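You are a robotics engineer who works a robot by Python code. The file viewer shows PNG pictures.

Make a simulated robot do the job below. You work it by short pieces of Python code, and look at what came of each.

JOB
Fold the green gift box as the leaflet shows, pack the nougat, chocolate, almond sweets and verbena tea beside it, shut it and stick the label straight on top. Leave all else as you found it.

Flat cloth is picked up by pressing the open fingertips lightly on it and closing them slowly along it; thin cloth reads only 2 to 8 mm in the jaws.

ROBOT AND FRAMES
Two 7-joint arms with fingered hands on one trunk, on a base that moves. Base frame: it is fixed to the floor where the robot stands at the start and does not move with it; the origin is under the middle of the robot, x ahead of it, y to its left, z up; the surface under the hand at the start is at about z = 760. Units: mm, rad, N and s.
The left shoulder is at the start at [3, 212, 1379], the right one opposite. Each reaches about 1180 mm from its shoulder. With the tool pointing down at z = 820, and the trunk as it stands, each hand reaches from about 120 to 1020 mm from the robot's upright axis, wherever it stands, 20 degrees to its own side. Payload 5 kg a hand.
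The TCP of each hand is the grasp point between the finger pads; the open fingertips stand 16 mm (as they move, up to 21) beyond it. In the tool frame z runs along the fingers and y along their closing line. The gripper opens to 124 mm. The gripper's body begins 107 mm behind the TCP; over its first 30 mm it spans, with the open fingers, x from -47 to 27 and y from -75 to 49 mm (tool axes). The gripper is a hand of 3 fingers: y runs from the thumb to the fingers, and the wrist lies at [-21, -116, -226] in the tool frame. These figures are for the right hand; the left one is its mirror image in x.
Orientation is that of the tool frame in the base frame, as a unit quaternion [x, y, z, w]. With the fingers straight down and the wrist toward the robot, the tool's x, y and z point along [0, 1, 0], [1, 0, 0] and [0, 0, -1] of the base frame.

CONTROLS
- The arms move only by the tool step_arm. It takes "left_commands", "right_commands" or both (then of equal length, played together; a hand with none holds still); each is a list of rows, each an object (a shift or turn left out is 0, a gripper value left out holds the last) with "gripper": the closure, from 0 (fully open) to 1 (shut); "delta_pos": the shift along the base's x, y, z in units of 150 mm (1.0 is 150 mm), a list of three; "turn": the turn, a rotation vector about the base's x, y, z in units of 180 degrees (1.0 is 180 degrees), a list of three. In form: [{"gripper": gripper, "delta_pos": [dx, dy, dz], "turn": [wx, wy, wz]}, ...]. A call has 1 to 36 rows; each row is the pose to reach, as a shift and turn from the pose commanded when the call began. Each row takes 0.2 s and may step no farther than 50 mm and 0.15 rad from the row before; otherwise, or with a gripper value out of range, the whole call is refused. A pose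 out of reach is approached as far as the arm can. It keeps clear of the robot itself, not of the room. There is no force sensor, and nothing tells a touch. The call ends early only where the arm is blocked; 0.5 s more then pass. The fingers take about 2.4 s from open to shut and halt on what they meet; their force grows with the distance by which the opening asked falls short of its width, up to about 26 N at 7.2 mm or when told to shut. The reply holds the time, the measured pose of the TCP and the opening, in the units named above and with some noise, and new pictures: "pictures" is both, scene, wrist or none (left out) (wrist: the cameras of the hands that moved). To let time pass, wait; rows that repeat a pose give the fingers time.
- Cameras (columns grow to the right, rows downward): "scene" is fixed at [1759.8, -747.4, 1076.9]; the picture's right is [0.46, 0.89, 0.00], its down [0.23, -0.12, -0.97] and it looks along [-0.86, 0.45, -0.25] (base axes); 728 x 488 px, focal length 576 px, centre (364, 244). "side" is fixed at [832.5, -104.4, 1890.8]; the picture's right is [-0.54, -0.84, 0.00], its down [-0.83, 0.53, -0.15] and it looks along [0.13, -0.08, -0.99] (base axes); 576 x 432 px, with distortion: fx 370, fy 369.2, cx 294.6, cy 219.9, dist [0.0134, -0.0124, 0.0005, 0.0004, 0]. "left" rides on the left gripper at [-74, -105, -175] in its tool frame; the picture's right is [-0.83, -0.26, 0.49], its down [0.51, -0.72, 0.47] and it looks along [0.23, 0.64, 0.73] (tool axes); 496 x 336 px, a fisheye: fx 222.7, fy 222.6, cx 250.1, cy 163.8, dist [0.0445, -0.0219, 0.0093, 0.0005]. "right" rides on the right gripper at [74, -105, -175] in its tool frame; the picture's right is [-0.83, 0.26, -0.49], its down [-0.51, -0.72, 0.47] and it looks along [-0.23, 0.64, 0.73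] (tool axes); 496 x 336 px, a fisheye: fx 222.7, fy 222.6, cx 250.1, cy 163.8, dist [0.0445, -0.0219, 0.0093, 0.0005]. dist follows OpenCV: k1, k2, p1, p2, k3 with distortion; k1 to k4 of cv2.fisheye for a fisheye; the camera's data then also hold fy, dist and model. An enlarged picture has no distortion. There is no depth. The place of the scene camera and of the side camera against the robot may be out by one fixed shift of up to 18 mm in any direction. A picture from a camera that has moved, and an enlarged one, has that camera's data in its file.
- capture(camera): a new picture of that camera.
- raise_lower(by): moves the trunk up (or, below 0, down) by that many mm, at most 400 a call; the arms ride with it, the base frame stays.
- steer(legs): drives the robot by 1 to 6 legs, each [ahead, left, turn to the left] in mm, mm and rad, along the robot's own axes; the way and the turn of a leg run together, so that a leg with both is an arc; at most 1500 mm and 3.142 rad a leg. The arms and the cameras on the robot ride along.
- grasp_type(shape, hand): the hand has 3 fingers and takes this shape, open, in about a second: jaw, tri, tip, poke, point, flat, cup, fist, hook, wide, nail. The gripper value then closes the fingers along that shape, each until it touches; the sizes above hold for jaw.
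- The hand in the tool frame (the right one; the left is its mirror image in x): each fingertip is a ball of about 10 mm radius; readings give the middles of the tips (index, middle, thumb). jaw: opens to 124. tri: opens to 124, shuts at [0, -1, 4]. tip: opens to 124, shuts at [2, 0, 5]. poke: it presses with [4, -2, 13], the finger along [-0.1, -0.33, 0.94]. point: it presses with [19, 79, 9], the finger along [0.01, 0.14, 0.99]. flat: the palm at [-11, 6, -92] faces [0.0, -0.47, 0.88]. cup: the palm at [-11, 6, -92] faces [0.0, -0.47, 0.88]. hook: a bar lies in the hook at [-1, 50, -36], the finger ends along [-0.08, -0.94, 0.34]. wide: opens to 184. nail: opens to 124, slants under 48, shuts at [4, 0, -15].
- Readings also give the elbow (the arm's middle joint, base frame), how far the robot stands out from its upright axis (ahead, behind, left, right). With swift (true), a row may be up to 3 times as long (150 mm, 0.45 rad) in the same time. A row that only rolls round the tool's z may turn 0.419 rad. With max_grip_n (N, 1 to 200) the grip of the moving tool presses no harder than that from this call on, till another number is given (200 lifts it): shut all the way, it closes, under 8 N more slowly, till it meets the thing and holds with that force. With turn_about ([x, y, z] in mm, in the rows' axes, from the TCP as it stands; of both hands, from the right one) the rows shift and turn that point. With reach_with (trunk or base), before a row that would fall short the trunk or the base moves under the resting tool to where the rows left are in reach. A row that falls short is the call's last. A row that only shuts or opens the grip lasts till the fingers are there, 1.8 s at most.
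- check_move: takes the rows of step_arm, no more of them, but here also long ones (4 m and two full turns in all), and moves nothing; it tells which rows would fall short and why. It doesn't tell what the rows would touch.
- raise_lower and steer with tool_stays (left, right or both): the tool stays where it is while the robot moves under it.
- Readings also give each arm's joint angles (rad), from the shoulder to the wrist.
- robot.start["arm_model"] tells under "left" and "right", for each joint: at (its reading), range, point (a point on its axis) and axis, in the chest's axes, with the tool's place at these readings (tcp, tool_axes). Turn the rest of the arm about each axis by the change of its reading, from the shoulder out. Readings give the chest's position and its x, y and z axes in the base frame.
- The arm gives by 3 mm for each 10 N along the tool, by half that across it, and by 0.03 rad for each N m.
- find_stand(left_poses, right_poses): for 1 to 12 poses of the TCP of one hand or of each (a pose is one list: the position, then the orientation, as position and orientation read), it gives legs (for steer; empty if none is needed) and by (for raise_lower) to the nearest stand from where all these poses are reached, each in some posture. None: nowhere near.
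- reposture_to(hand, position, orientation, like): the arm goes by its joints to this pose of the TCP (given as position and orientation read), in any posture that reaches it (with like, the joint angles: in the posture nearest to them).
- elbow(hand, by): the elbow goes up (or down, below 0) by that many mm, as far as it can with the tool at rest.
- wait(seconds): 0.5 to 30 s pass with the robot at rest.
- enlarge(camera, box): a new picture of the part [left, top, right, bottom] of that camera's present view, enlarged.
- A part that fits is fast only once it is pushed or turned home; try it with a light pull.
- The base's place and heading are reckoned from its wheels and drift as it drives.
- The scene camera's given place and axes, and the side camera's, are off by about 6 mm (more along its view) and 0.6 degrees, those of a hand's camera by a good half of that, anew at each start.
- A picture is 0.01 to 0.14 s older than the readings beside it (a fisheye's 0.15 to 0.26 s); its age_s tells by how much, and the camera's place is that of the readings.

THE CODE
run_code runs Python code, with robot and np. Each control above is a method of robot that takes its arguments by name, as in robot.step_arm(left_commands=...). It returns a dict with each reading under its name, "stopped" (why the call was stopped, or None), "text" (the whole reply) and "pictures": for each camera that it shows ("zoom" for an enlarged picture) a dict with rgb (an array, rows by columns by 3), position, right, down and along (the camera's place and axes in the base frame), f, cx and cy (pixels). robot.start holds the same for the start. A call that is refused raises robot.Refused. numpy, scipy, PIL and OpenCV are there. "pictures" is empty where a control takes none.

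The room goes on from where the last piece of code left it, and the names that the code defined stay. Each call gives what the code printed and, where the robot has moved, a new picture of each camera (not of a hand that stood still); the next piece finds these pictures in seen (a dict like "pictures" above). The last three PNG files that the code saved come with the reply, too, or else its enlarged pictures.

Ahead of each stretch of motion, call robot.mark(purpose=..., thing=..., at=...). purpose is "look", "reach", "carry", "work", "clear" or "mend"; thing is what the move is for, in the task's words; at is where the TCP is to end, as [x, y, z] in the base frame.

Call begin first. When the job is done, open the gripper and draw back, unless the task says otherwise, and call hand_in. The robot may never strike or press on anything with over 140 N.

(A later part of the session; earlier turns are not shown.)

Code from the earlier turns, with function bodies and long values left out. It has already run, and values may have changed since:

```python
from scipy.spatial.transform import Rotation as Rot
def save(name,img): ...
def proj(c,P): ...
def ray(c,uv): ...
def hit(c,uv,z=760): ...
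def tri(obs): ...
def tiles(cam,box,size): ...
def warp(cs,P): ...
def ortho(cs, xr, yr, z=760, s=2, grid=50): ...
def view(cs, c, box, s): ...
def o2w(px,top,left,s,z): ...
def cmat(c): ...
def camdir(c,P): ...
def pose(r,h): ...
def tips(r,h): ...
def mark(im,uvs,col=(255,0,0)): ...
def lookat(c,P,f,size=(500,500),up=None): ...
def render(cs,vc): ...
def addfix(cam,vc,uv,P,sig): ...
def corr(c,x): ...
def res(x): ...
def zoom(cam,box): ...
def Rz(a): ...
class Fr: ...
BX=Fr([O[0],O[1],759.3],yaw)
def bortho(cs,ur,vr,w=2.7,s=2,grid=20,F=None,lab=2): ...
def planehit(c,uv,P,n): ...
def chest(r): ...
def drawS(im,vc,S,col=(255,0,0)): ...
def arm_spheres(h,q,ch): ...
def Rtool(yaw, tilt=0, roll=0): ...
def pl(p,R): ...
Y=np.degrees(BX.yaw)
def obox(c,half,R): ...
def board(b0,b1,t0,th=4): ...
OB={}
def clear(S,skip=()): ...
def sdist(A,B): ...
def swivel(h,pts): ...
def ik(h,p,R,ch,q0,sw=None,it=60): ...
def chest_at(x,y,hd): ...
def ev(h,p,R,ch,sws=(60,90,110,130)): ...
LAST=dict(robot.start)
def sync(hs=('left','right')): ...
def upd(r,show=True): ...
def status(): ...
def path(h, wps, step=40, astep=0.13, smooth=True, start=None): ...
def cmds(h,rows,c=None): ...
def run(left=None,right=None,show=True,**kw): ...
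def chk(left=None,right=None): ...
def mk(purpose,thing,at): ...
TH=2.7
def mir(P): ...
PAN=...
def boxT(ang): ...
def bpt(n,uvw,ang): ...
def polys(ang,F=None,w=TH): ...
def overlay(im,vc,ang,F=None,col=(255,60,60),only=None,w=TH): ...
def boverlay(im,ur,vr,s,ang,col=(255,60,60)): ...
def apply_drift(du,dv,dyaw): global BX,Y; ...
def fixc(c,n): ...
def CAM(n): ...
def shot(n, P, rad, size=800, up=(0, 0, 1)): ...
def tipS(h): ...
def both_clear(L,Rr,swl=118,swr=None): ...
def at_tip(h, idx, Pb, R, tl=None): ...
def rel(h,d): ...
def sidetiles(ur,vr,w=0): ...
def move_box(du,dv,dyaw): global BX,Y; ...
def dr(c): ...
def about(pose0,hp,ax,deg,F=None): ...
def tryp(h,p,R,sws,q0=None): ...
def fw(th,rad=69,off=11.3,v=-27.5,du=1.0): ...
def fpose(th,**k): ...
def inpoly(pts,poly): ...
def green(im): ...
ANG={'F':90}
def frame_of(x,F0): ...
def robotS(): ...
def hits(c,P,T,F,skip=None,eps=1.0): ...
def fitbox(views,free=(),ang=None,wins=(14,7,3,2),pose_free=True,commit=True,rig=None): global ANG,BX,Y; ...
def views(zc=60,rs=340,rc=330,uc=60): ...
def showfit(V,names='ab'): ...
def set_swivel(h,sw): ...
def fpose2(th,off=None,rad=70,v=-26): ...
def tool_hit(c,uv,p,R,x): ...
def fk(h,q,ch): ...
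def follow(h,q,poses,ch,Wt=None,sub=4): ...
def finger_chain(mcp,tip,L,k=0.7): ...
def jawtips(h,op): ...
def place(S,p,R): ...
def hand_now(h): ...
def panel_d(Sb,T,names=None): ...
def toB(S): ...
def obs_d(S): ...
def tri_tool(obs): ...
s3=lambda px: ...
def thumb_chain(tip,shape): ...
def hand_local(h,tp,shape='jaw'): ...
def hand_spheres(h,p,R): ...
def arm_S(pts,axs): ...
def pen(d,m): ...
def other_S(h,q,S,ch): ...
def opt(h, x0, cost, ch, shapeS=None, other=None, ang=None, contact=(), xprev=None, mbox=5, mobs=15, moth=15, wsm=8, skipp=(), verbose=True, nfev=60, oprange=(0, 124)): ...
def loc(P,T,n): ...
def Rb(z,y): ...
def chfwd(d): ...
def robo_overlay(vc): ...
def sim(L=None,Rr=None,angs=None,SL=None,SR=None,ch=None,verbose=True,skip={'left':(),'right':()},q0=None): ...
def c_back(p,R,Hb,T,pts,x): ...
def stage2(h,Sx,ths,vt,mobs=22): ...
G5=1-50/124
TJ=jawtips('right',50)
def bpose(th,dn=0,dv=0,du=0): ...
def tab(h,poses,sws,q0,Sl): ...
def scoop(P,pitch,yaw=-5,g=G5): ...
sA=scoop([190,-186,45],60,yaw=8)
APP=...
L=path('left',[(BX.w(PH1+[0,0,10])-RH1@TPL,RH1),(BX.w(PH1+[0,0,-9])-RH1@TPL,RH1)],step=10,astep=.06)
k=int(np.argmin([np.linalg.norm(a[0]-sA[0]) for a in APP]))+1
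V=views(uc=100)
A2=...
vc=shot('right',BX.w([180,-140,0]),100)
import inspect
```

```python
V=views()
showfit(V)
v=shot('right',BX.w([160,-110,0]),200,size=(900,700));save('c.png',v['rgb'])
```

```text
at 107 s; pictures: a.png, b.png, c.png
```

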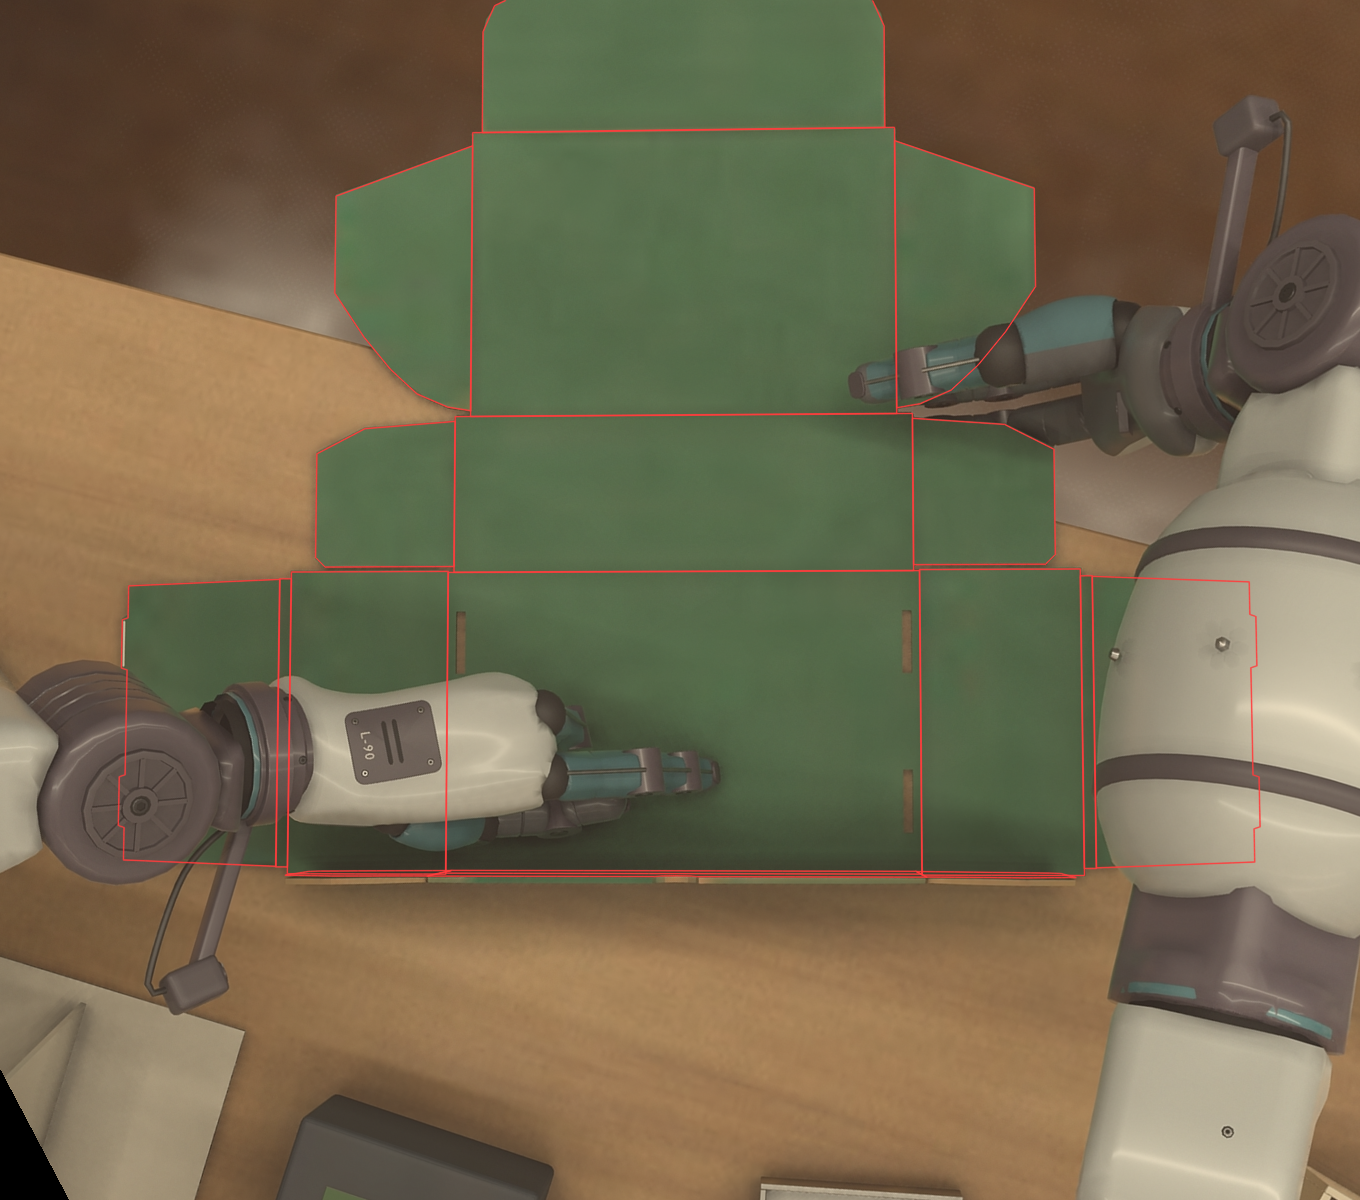

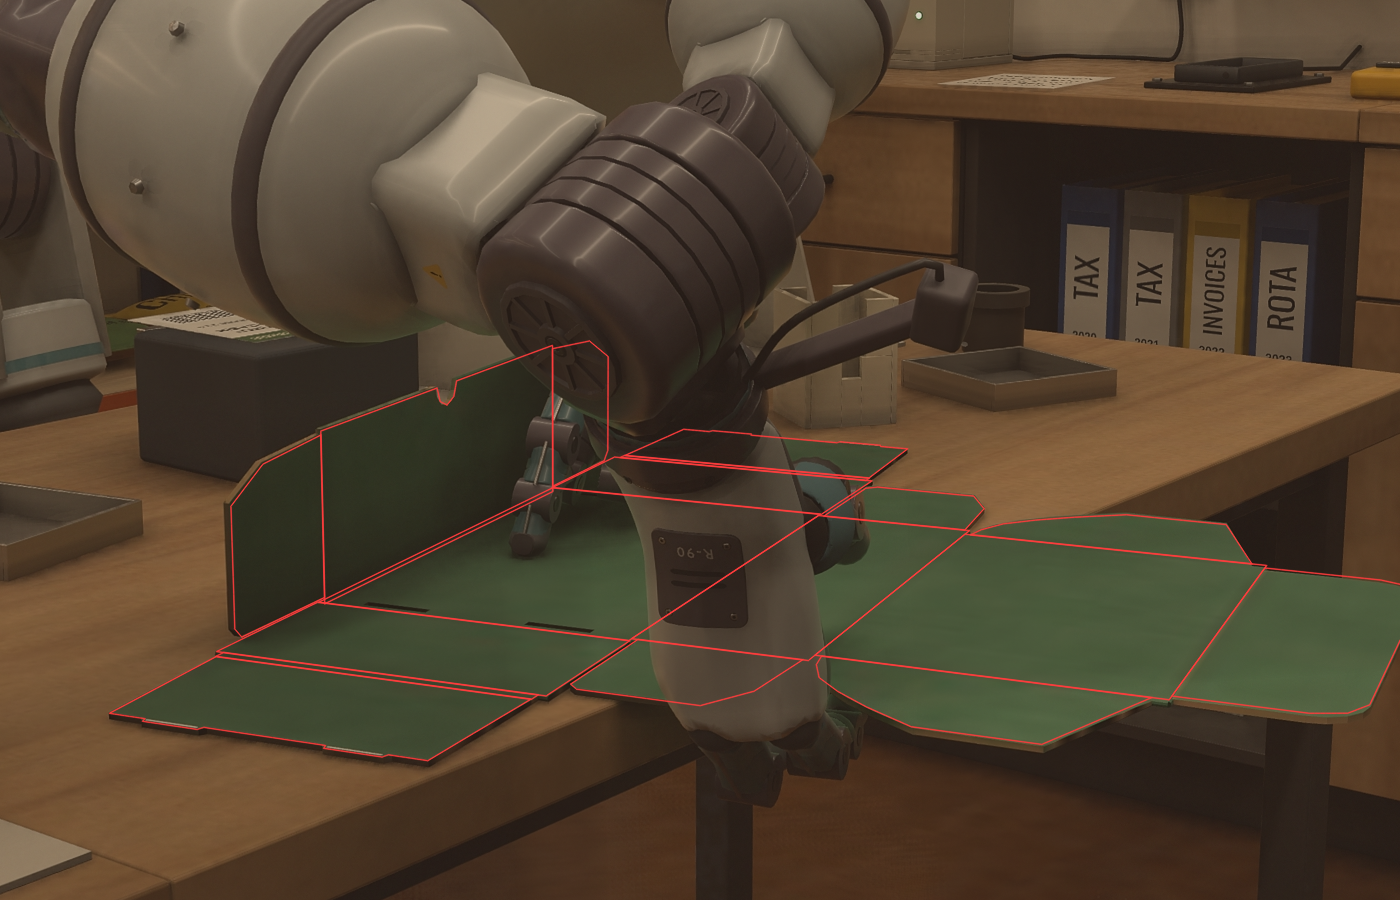

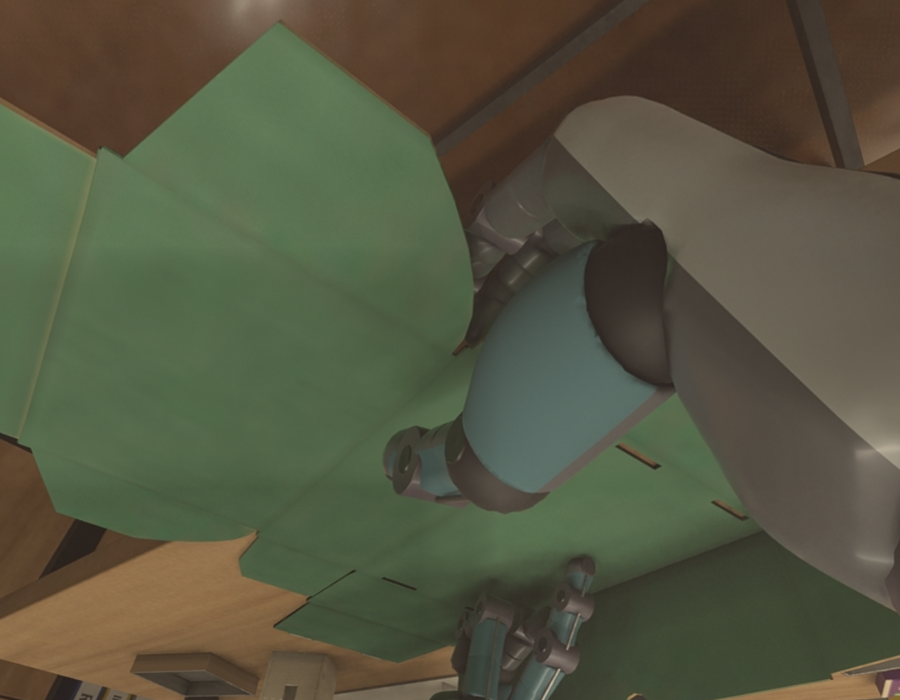

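```python
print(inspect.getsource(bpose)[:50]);
ths=[0,6,12,18,24,30,36,42,48,54,60]
rows=[bpose(t) for t in ths]
q=sim(None,rows,angs=[dict(ANG,B=t) for t in ths],skip={'left':list(range(23)),'right':list(range(23))})
chk(right=rows)
print([round(np.linalg.norm(rows[i+1][0]-rows[i][0]),1) for i in range(len(rows)-1)])
print(LAST.keys())
```

```text
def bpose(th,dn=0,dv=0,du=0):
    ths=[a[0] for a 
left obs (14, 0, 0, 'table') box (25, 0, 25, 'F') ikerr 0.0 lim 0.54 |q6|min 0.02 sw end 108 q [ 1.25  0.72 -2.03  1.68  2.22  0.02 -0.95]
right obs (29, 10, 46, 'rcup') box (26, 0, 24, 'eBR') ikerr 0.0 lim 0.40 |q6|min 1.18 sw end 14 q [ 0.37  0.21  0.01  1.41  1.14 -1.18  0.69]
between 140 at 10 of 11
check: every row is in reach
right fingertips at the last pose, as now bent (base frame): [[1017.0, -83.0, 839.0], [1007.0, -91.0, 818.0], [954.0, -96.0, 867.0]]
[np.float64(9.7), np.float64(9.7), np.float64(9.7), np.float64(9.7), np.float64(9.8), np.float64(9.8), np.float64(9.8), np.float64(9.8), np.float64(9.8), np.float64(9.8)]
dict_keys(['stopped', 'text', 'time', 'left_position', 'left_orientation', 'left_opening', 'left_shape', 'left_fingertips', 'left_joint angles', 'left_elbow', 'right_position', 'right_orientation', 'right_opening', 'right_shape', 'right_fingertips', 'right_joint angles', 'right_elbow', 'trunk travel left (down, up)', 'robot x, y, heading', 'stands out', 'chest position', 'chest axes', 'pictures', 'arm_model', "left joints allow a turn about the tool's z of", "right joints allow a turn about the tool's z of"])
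at 107 s; pictures: scene, side
```

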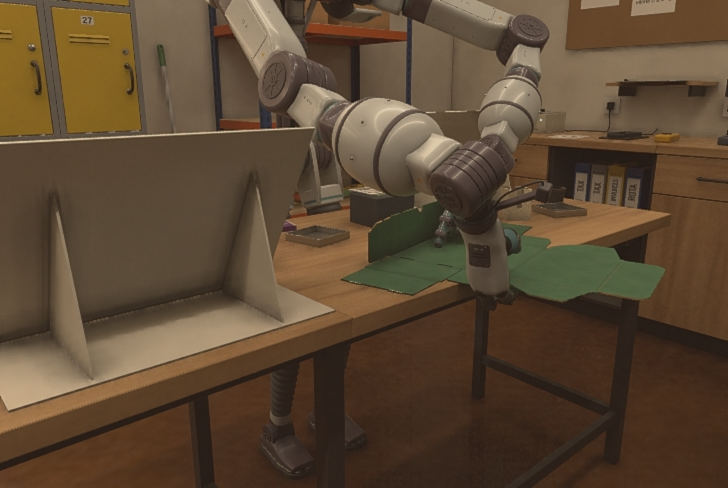

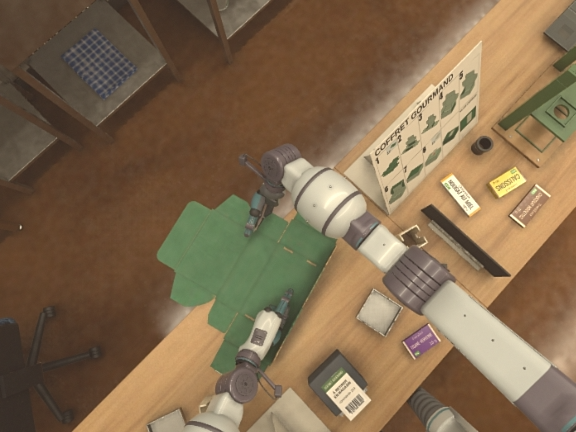

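```python
ths=[0,6,12,19,26,33,40,47,54]
rows=[bpose(t) for t in ths]
mk('work','back wall of the gift box',bpose(95)[0])
run(None,rows)
V=views(zc=100)
F,A=fitbox(V,['B','lid'],ang=dict(ANG,B=52),commit=False)
save('a.png',V[0]['rgb']);save('b.png',V[1]['rgb'])
```

```text
left point tcp(box) [-31.01  67.22 -11.2 ] err [-0.45 -0.77  8.28] [-1.6  -0.62 -0.19] open 0.1 sw 105 (26, 'lstand')
    tips(tool) [[-19.0, 78.3, 0.7], [13.9, -8.7, -68.8], [-22.8, 36.4, -33.2]] box [[-28.7, -9.4, 13.6], [-15.0, 100.2, 49.3], [-41.0, 39.0, 34.1]] q [1.21, 0.742, -1.967, 1.695, 2.192, 0.003, -0.965]
right jaw tcp(box) [ 109.52 -112.27   87.9 ] err [-2.07 -1.14 -0.47] [-0.22 -0.26  0.02] open 50.4 sw 16 (37, 'rcup')
    tips(tool) [[8.6, 33.9, 5.0], [-15.5, 33.9, 5.3], [-0.3, -35.9, 3.1]] box [[141.4, -116.5, 73.4], [126.2, -118.7, 54.8], [82.7, -98.9, 107.8]] q [0.408, 0.234, -0.037, 1.386, 1.103, -1.206, 0.794]
fit [-8.19  3.05 -0.66] {'B': 36.3, 'lid': 7.7} med res 0.59 {'base': 20, 'F': 28, 'lid': 3, 'tuck': 36, 'eBL': 15, 'eFL': 14, 'dL': 29, 'SL': 4, 'IL': 4, 'eFR': 31, 'dR': 9, 'SR': 7, 'IR': 11, 'spR': 1}
at 110 s; pictures: scene, right, left, side, a.png, b.png
```

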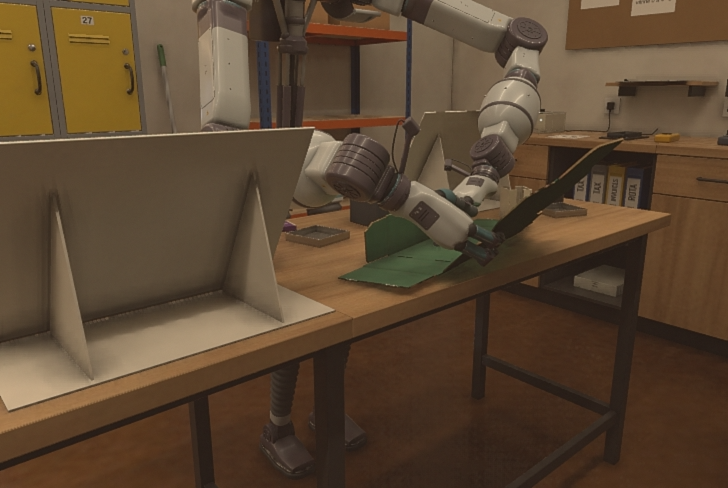

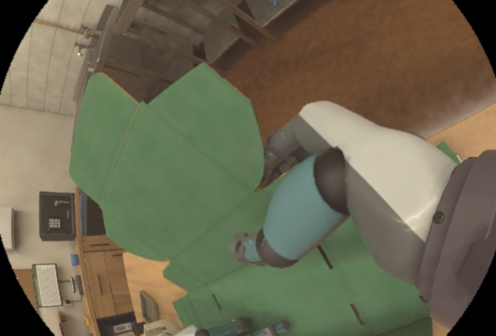

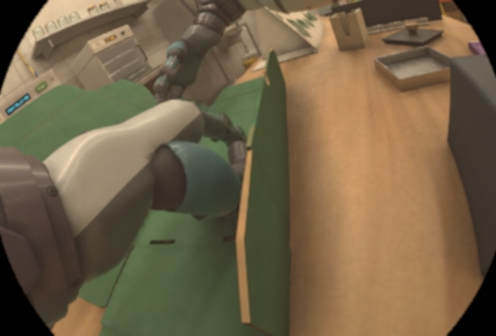

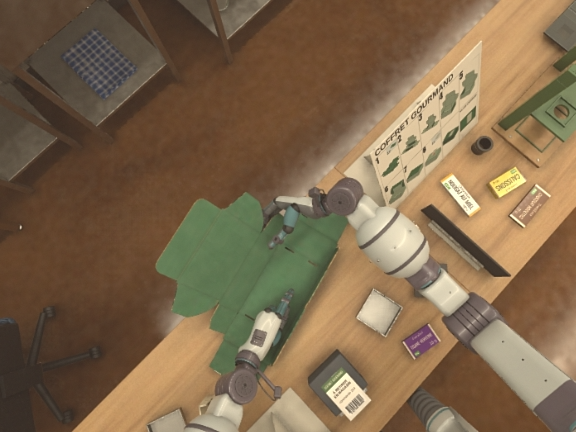

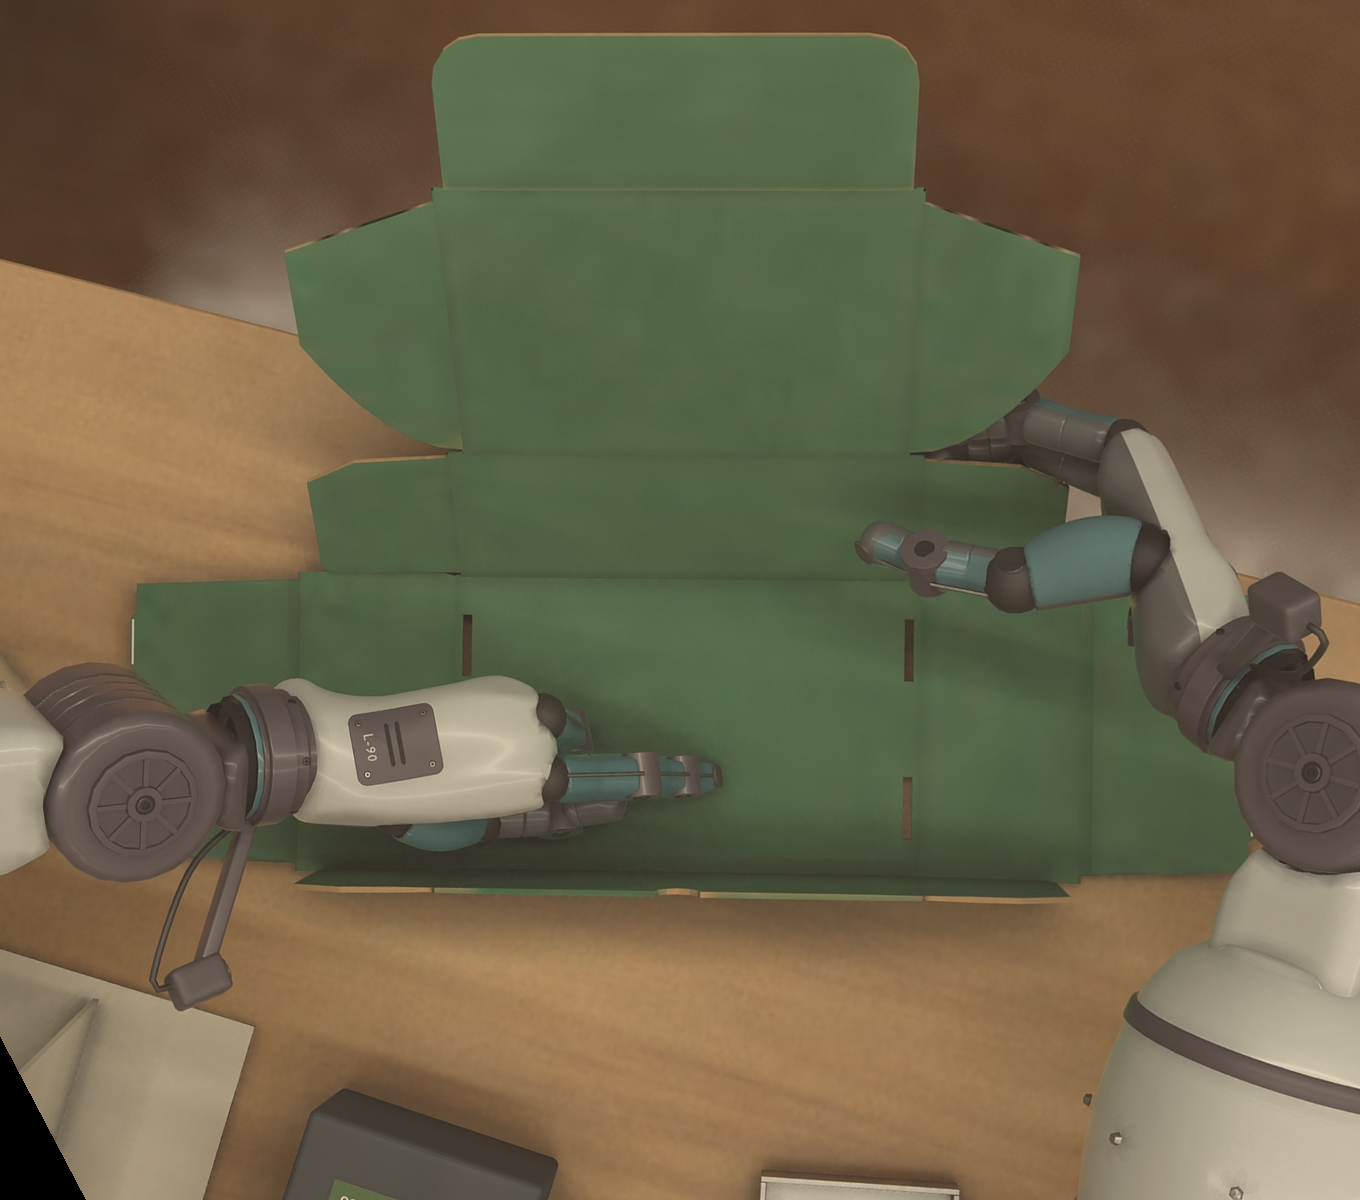

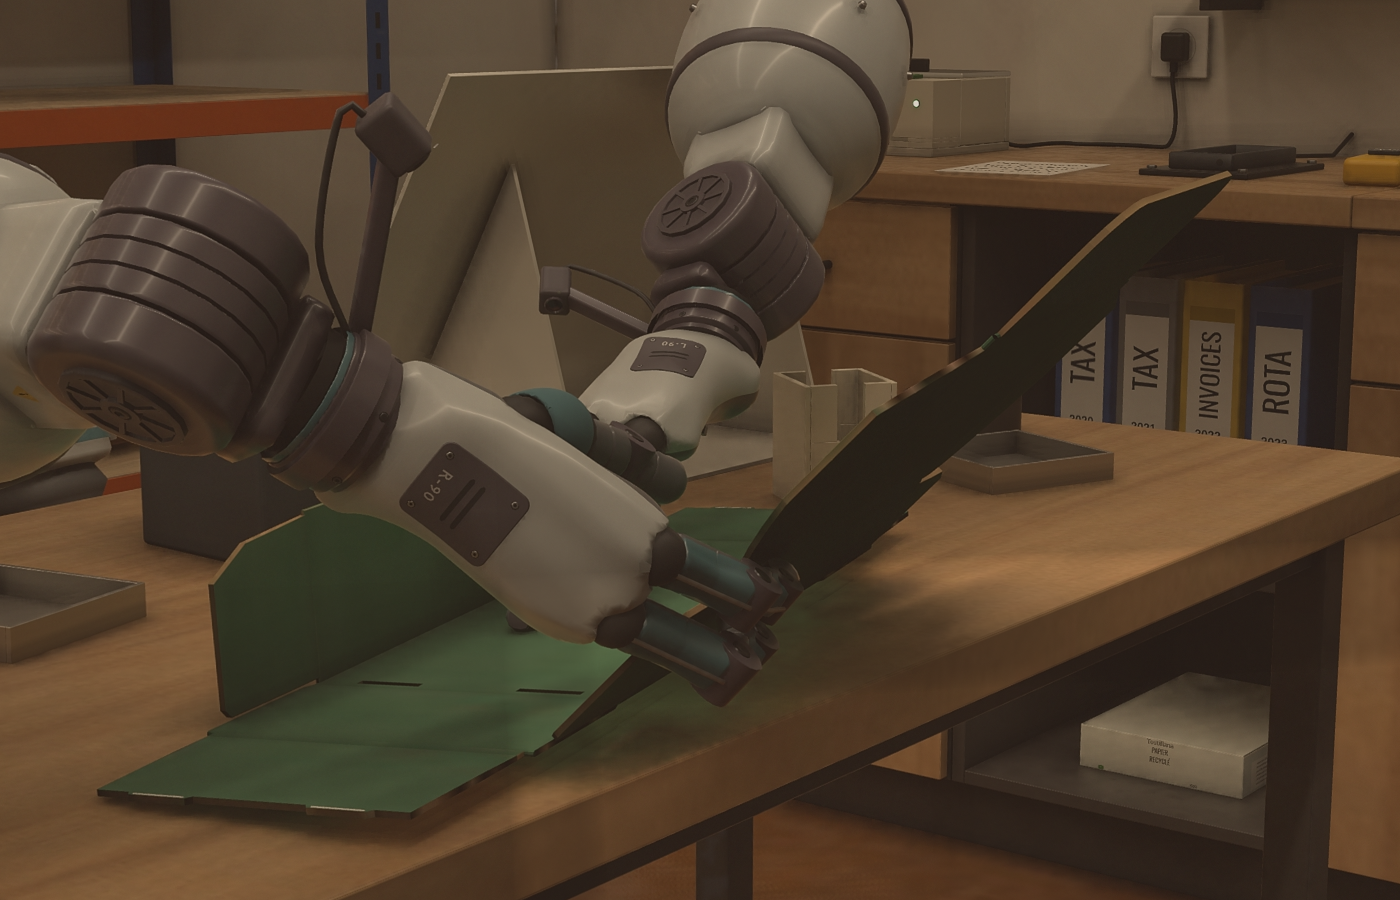

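```python
def boxT(ang):
    T={}
    for n,(par,hp,ax,poly) in PAN.items():
        if par is None:
            R=Rot.from_rotvec(np.radians([-ang.get('rol',0),-ang.get('pit',0),0])).as_matrix();c=np.array([0,0,0.])
            T[n]=(R,np.array([0,0,ang.get('zz',0.)]));continue
        R0,t0=T[par];hp=np.array([*hp,TH/2]);R=Rot.from_rotvec(np.array([*ax,0])*np.radians(ang.get(n,0))).as_matrix()
        T[n]=(R0@R,R0@(hp-R@hp)+t0)
    return T
F,A=fitbox(V,['B','lid','pit','rol','zz','F'],ang=dict(ANG,B=40,pit=4,zz=5),commit=False)
F,A=fitbox(V,['B','lid','pit','rol','zz','F','SR','SL','dR','eBR'],ang=A,commit=False)
save('a.png',overlay(V[0]['rgb'],V[0],A,F));save('b.png',overlay(V[1]['rgb'],V[1],A,F))
```

```text
fit [-1.82 -1.27 -0.82] {'B': 42.6, 'lid': -0.7, 'pit': 4.3, 'rol': 0.1, 'zz': 5.8, 'F': 90.7} med res 0.22 {'F': 18, 'B': 1, 'lid': 5, 'tuck': 46, 'eBL': 17, 'eFL': 11, 'dL': 29, 'SL': 5, 'IL': 23, 'eFR': 27, 'dR': 23, 'SR': 9, 'IR': 44, 'spR': 2}
fit [-1.64 -1.34 -0.76] {'B': 42.6, 'lid': -0.6, 'pit': 4.1, 'rol': 0.1, 'zz': 5.1, 'F': 90.3, 'SR': 0.5, 'SL': 0.9, 'dR': 2.3, 'eBR': 0.0} med res 0.15 {'F': 18, 'B': 1, 'lid': 5, 'tuck': 46, 'eBL': 17, 'eFL': 12, 'dL': 29, 'SL': 5, 'IL': 22, 'eFR': 26, 'dR': 23, 'SR': 8, 'IR': 44, 'spR': 1}
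at 110 s; pictures: a.png, b.png
```

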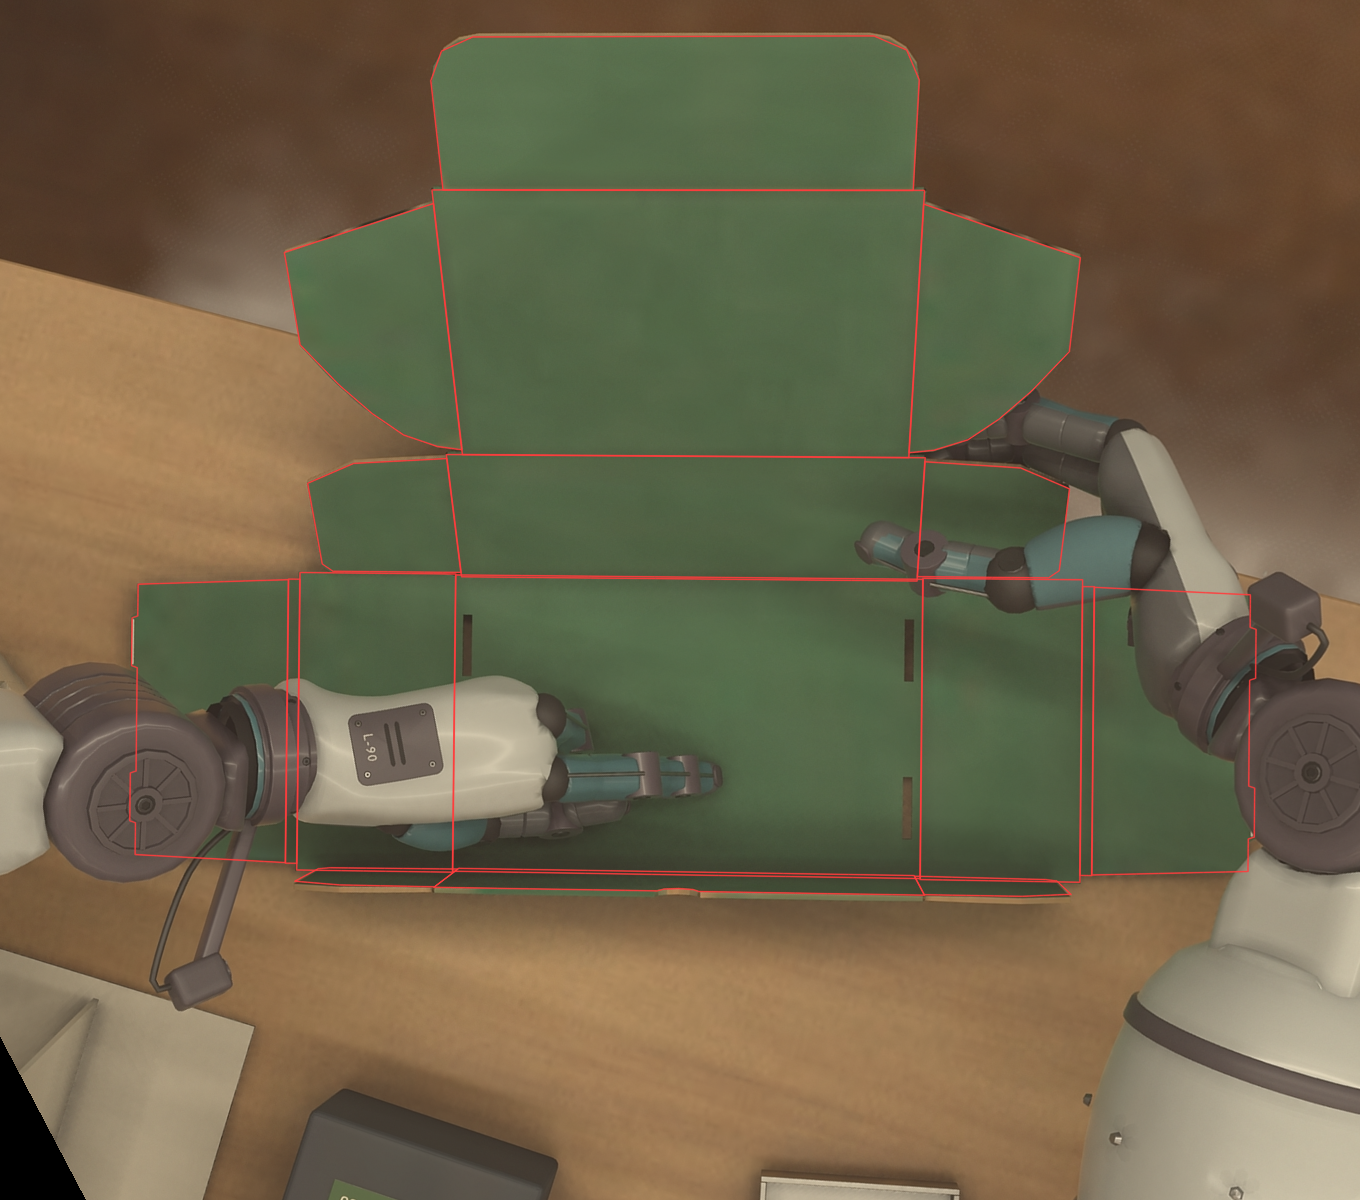

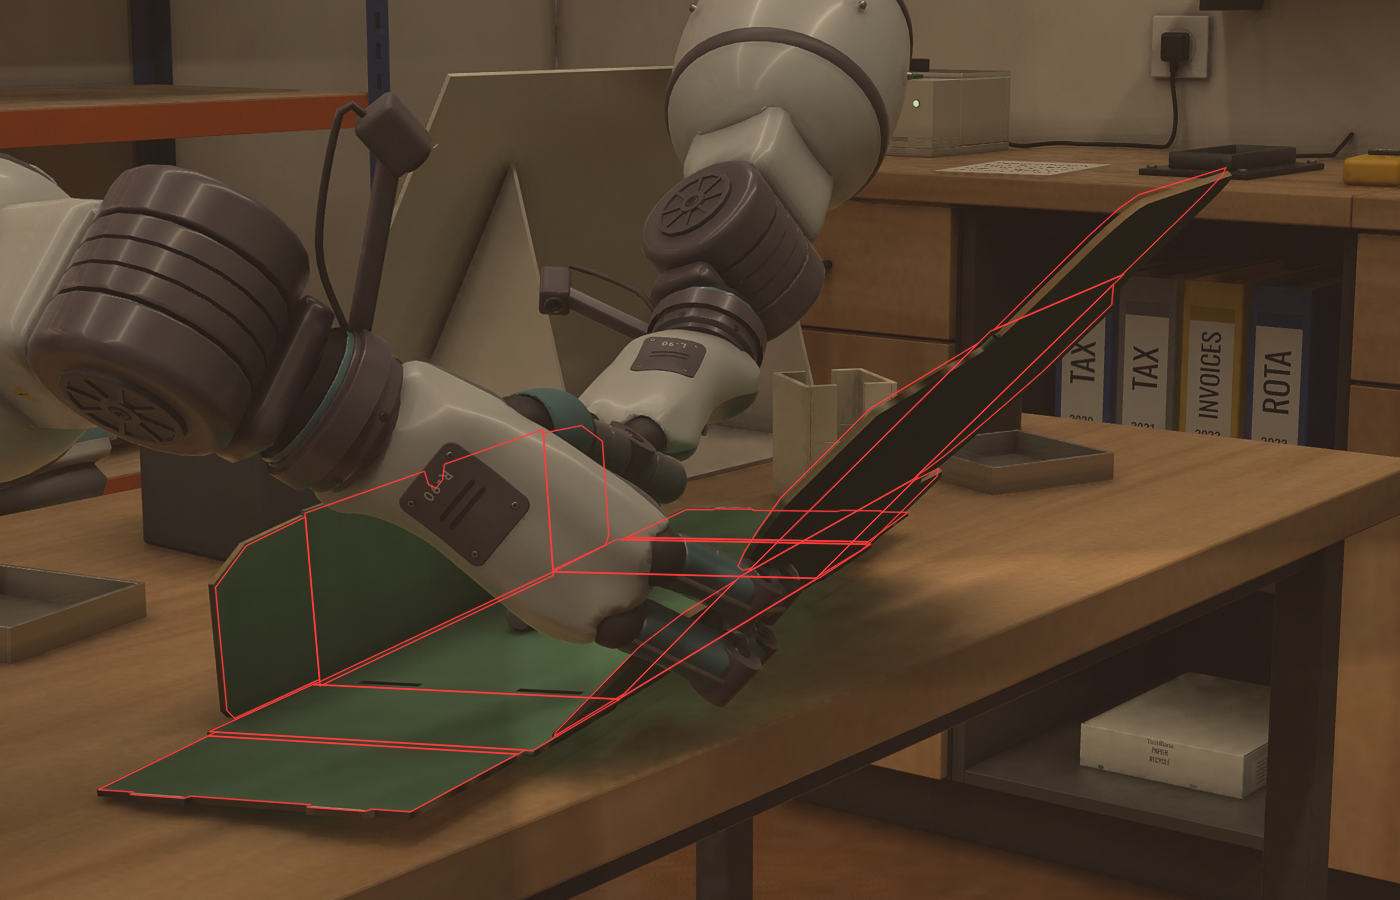

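```python
BX=F;Y=np.degrees(BX.yaw);ANG=dict(A)
ch=chest(LAST)
for sw in (30,45,55,65,75):
    p,R=pose(LAST,'right');q,e=ik('right',p,R,ch,LAST['right_joint angles'],sw)
    ths=[56,60,66,72,78,84,90,96,100]
    print('sw',sw,q)
    sim(None,[bpose(t) for t in ths],angs=[dict(ANG,B=t-3,pit=1,zz=1.3) for t in ths],skip={'left':list(range(23)),'right':list(range(23))},q0={'right':q})
for t in (90,95,100,105,110):
    S=other_S('left',LAST['left_joint angles'],hand_local('left',LAST['left_fingertips'],'point'),ch)
    pd=panel_d(toB(S),boxT(dict(ANG,B=t,pit=0,zz=0)),['B','lid','tuck','dL','eBL'])
    print(t,{k:(round(v.min()),int(v.argmin())) for k,v in pd.items()})
```

```text
sw 30 [ 0.43  0.38 -0.23  1.38  1.25 -1.06  0.86]
left obs (13, 0, 0, 'table') box (27, 0, 25, 'F') ikerr 0.0 lim 0.54 |q6|min 0.02 sw end 108 q [ 1.25  0.72 -2.03  1.68  2.21  0.02 -0.95]
right obs (-19, 8, 47, 'rcup') box (17, 8, 23, 'dR') ikerr 0.0 lim 0.72 |q6|min 0.87 sw end 25 q [ 0.19  0.32 -0.04  1.5   1.61 -0.9  -0.12]
between 105 at 8 of 9
sw 45 [ 0.49  0.53 -0.47  1.38  1.42 -0.89  0.91]
left obs (13, 0, 0, 'table') box (27, 0, 25, 'F') ikerr 0.0 lim 0.54 |q6|min 0.02 sw end 108 q [ 1.25  0.72 -2.03  1.68  2.21  0.02 -0.95]
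right obs (-12, 8, 47, 'rcup') box (17, 8, 23, 'dR') ikerr 0.0 lim 0.85 |q6|min 0.72 sw end 36 q [ 0.21  0.45 -0.19  1.5   1.76 -0.76 -0.14]
between 105 at 8 of 9
sw 55 [ 0.56  0.62 -0.64  1.38  1.55 -0.78  0.92]
left obs (13, 0, 0, 'table') box (27, 0, 25, 'F') ikerr 0.0 lim 0.54 |q6|min 0.02 sw end 108 q [ 1.25  0.72 -2.03  1.68  2.21  0.02 -0.95]
right obs (-6, 8, 47, 'rcup') box (17, 8, 23, 'dR') ikerr 0.0 lim 0.92 |q6|min 0.62 sw end 43 q [ 0.23  0.52 -0.29  1.5   1.87 -0.68 -0.17]
between 105 at 8 of 9
sw 65 [ 0.65  0.7  -0.84  1.38  1.68 -0.66  0.91]
left obs (13, 0, 0, 'table') box (27, 0, 25, 'F') ikerr 0.0 lim 0.54 |q6|min 0.02 sw end 108 q [ 1.25  0.72 -2.03  1.68  2.21  0.02 -0.95]
right obs (-1, 8, 47, 'rcup') box (17, 8, 23, 'dR') ikerr 0.0 lim 0.89 |q6|min 0.52 sw end 49 q [ 0.25  0.59 -0.39  1.5   1.98 -0.61 -0.21]
between 105 at 8 of 9
sw 75 [ 0.77  0.76 -1.05  1.38  1.85 -0.55  0.87]
left obs (13, 0, 0, 'table') box (27, 0, 25, 'F') ikerr 0.0 lim 0.54 |q6|min 0.02 sw end 108 q [ 1.25  0.72 -2.03  1.68  2.21  0.02 -0.95]
right obs (5, 8, 48, 'rcup') box (17, 8, 23, 'dR') ikerr 0.0 lim 0.77 |q6|min 0.44 sw end 55 q [ 0.29  0.65 -0.48  1.5   2.09 -0.54 -0.27]
between 105 at 8 of 9
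90 {'B': (61, 32), 'lid': (60, 32), 'tuck': (131, 48), 'dL': (60, 48), 'eBL': (67, 43)}
95 {'B': (54, 32), 'lid': (52, 32), 'tuck': (120, 14), 'dL': (48, 48), 'eBL': (60, 43)}
100 {'B': (47, 32), 'lid': (43, 32), 'tuck': (109, 14), 'dL': (36, 48), 'eBL': (54, 43)}
105 {'B': (40, 32), 'lid': (34, 32), 'tuck': (100, 14), 'dL': (24, 48), 'eBL': (47, 43)}
110 {'B': (34, 32), 'lid': (25, 32), 'tuck': (91, 48), 'dL': (11, 48), 'eBL': (42, 43)}
at 110 s; pictures: none, as the robot has not moved
```

```python
print({k:(BX.b(v[0]).round(),v[1]) for k,v in OB.items()})
def bpose2(th,k=1.0,dn=0,dv=0,du=0):
    T=boxT({'B':th})['B']
    zz=np.array([np.interp(th,[54,75,90,105],v) for v in([-.116,-.2-.1*k,-.29-.16*k,-.42-.16*k],[.95,.94,.92,.9],[-.283,-.27,-.24,-.17])])
    yy=np.array([np.interp(th,[0,90,100],v) for v in([-.01,-.05,-.07],[-.3,-.27,-.22],[-.95,-.96,-.97])])
    R=Rb(T[0]@zz,T[0]@yy);P=T[0]@np.array([174+du,-116+dv,-10.3+dn])+T[1]
    return [BX.w(P)-R@TJ[0],R,G5]
for sw in (65,80):
  for k in (0.5,1,1.5):
    p,R=pose(LAST,'right');q,e=ik('right',p,R,ch,LAST['right_joint angles'],sw)
    ths=[56,60,66,72,78,84,90,96,100,105]
    print('sw',sw,'k',k)
    sim(None,[bpose2(t,k) for t in ths],angs=[dict(ANG,B=t-3,pit=1,zz=1.3) for t in ths],skip={'left':list(range(23)),'right':list(range(23))},q0={'right':q})
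```

```text
{'lstand': (array([-207.,  452.,  133.]), array([204.84, 147.78,   4.  ])), 'lfin1': (array([-213.,  329.,   70.]), array([70.,  3., 70.])), 'lfin2': (array([-144.,  569.,   70.]), array([70.,  3., 70.])), 'leaflet': (array([-149., -584.,  132.]), array([210.43, 150.63,   4.  ])), 'disp': (array([-256.,  138.,   39.]), array([68., 65., 39.])), 'lcup': (array([ -4., 374.,  39.]), array([34., 34., 39.])), 'rcup': (array([-255., -317.,   39.]), array([34., 34., 39.])), 'tray': (array([-279.,  -86.,   11.]), array([50., 50., 11.])), 'knob': (array([-371., -247.,   20.]), array([50., 50., 20.])), 'div': (array([-387., -387.,   45.]), array([148.,  14.,  45.])), 'tube': (array([-313., -695.,   35.]), array([26., 26., 35.])), 'press': (array([-446., -872.,   90.]), array([100., 130.,  90.])), 'ltray': (array([ 64., 485.,  12.]), array([50., 50., 12.])), 'table': (array([-220., -213.,  -20.]), array([ 307., 1200.,   20.]))}
sw 65 k 0.5
left obs (13, 0, 0, 'table') box (27, 0, 25, 'F') ikerr 0.0 lim 0.54 |q6|min 0.02 sw end 108 q [ 1.25  0.72 -2.03  1.68  2.21  0.02 -0.95]
right obs (3, 9, 47, 'rcup') box (12, 9, 23, 'dR') ikerr 0.0 lim 0.92 |q6|min 0.48 sw end 50 q [ 0.22  0.61 -0.39  1.56  1.94 -0.53 -0.28]
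between 101 at 9 of 10
sw 65 k 1
left obs (13, 0, 0, 'table') box (27, 0, 25, 'F') ikerr 0.0 lim 0.54 |q6|min 0.02 sw end 108 q [ 1.25  0.72 -2.03  1.68  2.21  0.02 -0.95]
right obs (17, 9, 47, 'rcup') box (9, 9, 23, 'dR') ikerr 0.0 lim 0.91 |q6|min 0.42 sw end 55 q [ 0.24  0.67 -0.46  1.6   1.88 -0.45 -0.21]
between 101 at 9 of 10
sw 65 k 1.5
left obs (13, 0, 0, 'table') box (27, 0, 25, 'F') ikerr 0.0 lim 0.54 |q6|min 0.02 sw end 108 q [ 1.25  0.72 -2.03  1.68  2.21  0.02 -0.95]
right obs (21, 0, 48, 'leaflet') box (6, 9, 23, 'dR') ikerr 0.0 lim 0.88 |q6|min 0.35 sw end 60 q [ 0.28  0.73 -0.55  1.64  1.8  -0.36 -0.11]
between 101 at 9 of 10
sw 80 k 0.5
left obs (13, 0, 0, 'table') box (27, 0, 25, 'F') ikerr 0.0 lim 0.54 |q6|min 0.02 sw end 108 q [ 1.25  0.72 -2.03  1.68  2.21  0.02 -0.95]
right obs (10, 9, 48, 'rcup') box (12, 9, 23, 'dR') ikerr 0.0 lim 0.75 |q6|min 0.37 sw end 58 q [ 0.27  0.69 -0.51  1.56  2.11 -0.45 -0.37]
between 101 at 9 of 10
sw 80 k 1
left obs (13, 0, 0, 'table') box (27, 0, 25, 'F') ikerr 0.0 lim 0.54 |q6|min 0.02 sw end 108 q [ 1.25  0.72 -2.03  1.68  2.21  0.02 -0.95]
right obs (17, 0, 48, 'leaflet') box (9, 9, 23, 'dR') ikerr 0.0 lim 0.82 |q6|min 0.30 sw end 62 q [ 0.3   0.74 -0.59  1.6   2.05 -0.36 -0.3 ]
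between 101 at 9 of 10
sw 80 k 1.5
left obs (13, 0, 0, 'table') box (27, 0, 25, 'F') ikerr 0.0 lim 0.54 |q6|min 0.02 sw end 108 q [ 1.25  0.72 -2.03  1.68  2.21  0.02 -0.95]
right obs (17, 0, 48, 'leaflet') box (6, 9, 23, 'dR') ikerr 0.0 lim 0.88 |q6|min 0.23 sw end 67 q [ 0.34  0.8  -0.68  1.64  1.96 -0.27 -0.2 ]
between 101 at 9 of 10
at 110 s; pictures: none, as the robot has not moved
```

```python
set_swivel('right',62)
status()
ths=[58,64,70,76,82,88]
rows=[bpose2(t,1.4) for t in ths]
sim(None,rows,angs=[dict(ANG,B=t-3,pit=1,zz=1.3) for t in ths],skip={'left':list(range(23)),'right':list(range(23))})
run(None,rows)
V=views(zc=150)
F,A=fitbox(V,['B','lid','pit','rol','zz','dR'],ang=dict(ANG,B=80,pit=3,zz=4),commit=False)
save('a.png',overlay(V[0]['rgb'],V[0],A,F));save('b.png',overlay(V[1]['rgb'],V[1],A,F))
```

```text
elbow by 108 None
left point tcp(box) [-31.19  67.5  -11.9 ] err [-1.34 -1.44  7.58] [-1.59 -0.51 -0.06] open 0.1 sw 106 (27, 'lstand')
    tips(tool) [[-18.0, 77.0, 0.2], [13.9, -8.7, -68.8], [-22.8, 36.4, -33.2]] box [[-27.0, -7.5, 12.8], [-15.6, 100.8, 48.5], [-40.6, 39.2, 33.4]] q [1.215, 0.738, -1.976, 1.695, 2.196, 0.007, -0.963]
right jaw tcp(box) [ 114.12 -107.86   85.2 ] err [-0.56  0.43 -3.17] [0.03 0.04 0.04] open 51.0 sw 61 (19, 'leaflet')
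    tips(tool) [[8.3, 34.5, 5.4], [-17.0, 34.7, 4.8], [0.2, -36.4, 4.2]] box [[146.3, -111.4, 69.8], [130.3, -114.8, 50.5], [87.3, -93.7, 105.7]] q [0.613, 0.672, -0.763, 1.384, 1.634, -0.705, 0.922]
left obs (13, 0, 0, 'table') box (27, 0, 25, 'F') ikerr 0.0 lim 0.53 |q6|min 0.02 sw end 108 q [ 1.25  0.72 -2.03  1.68  2.22  0.02 -0.95]
right obs (24, 0, 48, 'leaflet') box (15, 5, 23, 'dR') ikerr 0.0 lim 0.92 |q6|min 0.44 sw end 63 q [ 0.41  0.75 -0.66  1.6   1.61 -0.44  0.4 ]
between 113 at 5 of 6
left point tcp(box) [-31.64  67.28 -11.6 ] err [-1.79 -1.66  7.88] [-1.48 -0.65 -0.19] open 0.1 sw 106 (26, 'lstand')
    tips(tool) [[-19.1, 77.1, -0.3], [13.9, -8.7, -68.8], [-22.8, 36.4, -33.2]] box [[-28.7, -8.0, 13.7], [-16.1, 100.4, 48.9], [-41.3, 38.9, 33.7]] q [1.216, 0.74, -1.976, 1.696, 2.194, 0.007, -0.963]
right jaw tcp(box) [  56.18 -113.54   94.5 ] err [-0.29  0.16 -1.15] [ 0.42  0.02 -0.01] open 50.9 sw 62 (36, 'leaflet')
    tips(tool) [[8.3, 33.0, 4.1], [-15.0, 36.4, 5.4], [0.2, -36.4, 4.2]] box [[90.3, -115.7, 97.3], [89.2, -125.3, 75.8], [22.3, -99.7, 95.7]] q [0.412, 0.75, -0.653, 1.592, 1.634, -0.443, 0.377]
fit [-1.38 -0.   -0.56] {'B': 83.3, 'lid': -1.7, 'pit': 3.3, 'rol': -0.1, 'zz': 4.4, 'dR': 1.5} med res 0.28 {'F': 22, 'tuck': 58, 'eBL': 22, 'eFL': 8, 'dL': 49, 'SL': 5, 'IL': 28, 'eFR': 22, 'dR': 29, 'SR': 7, 'IR': 32, 'lid': 4, 'spR': 1}
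at 113 s; pictures: scene, right, side, a.png, b.png
```

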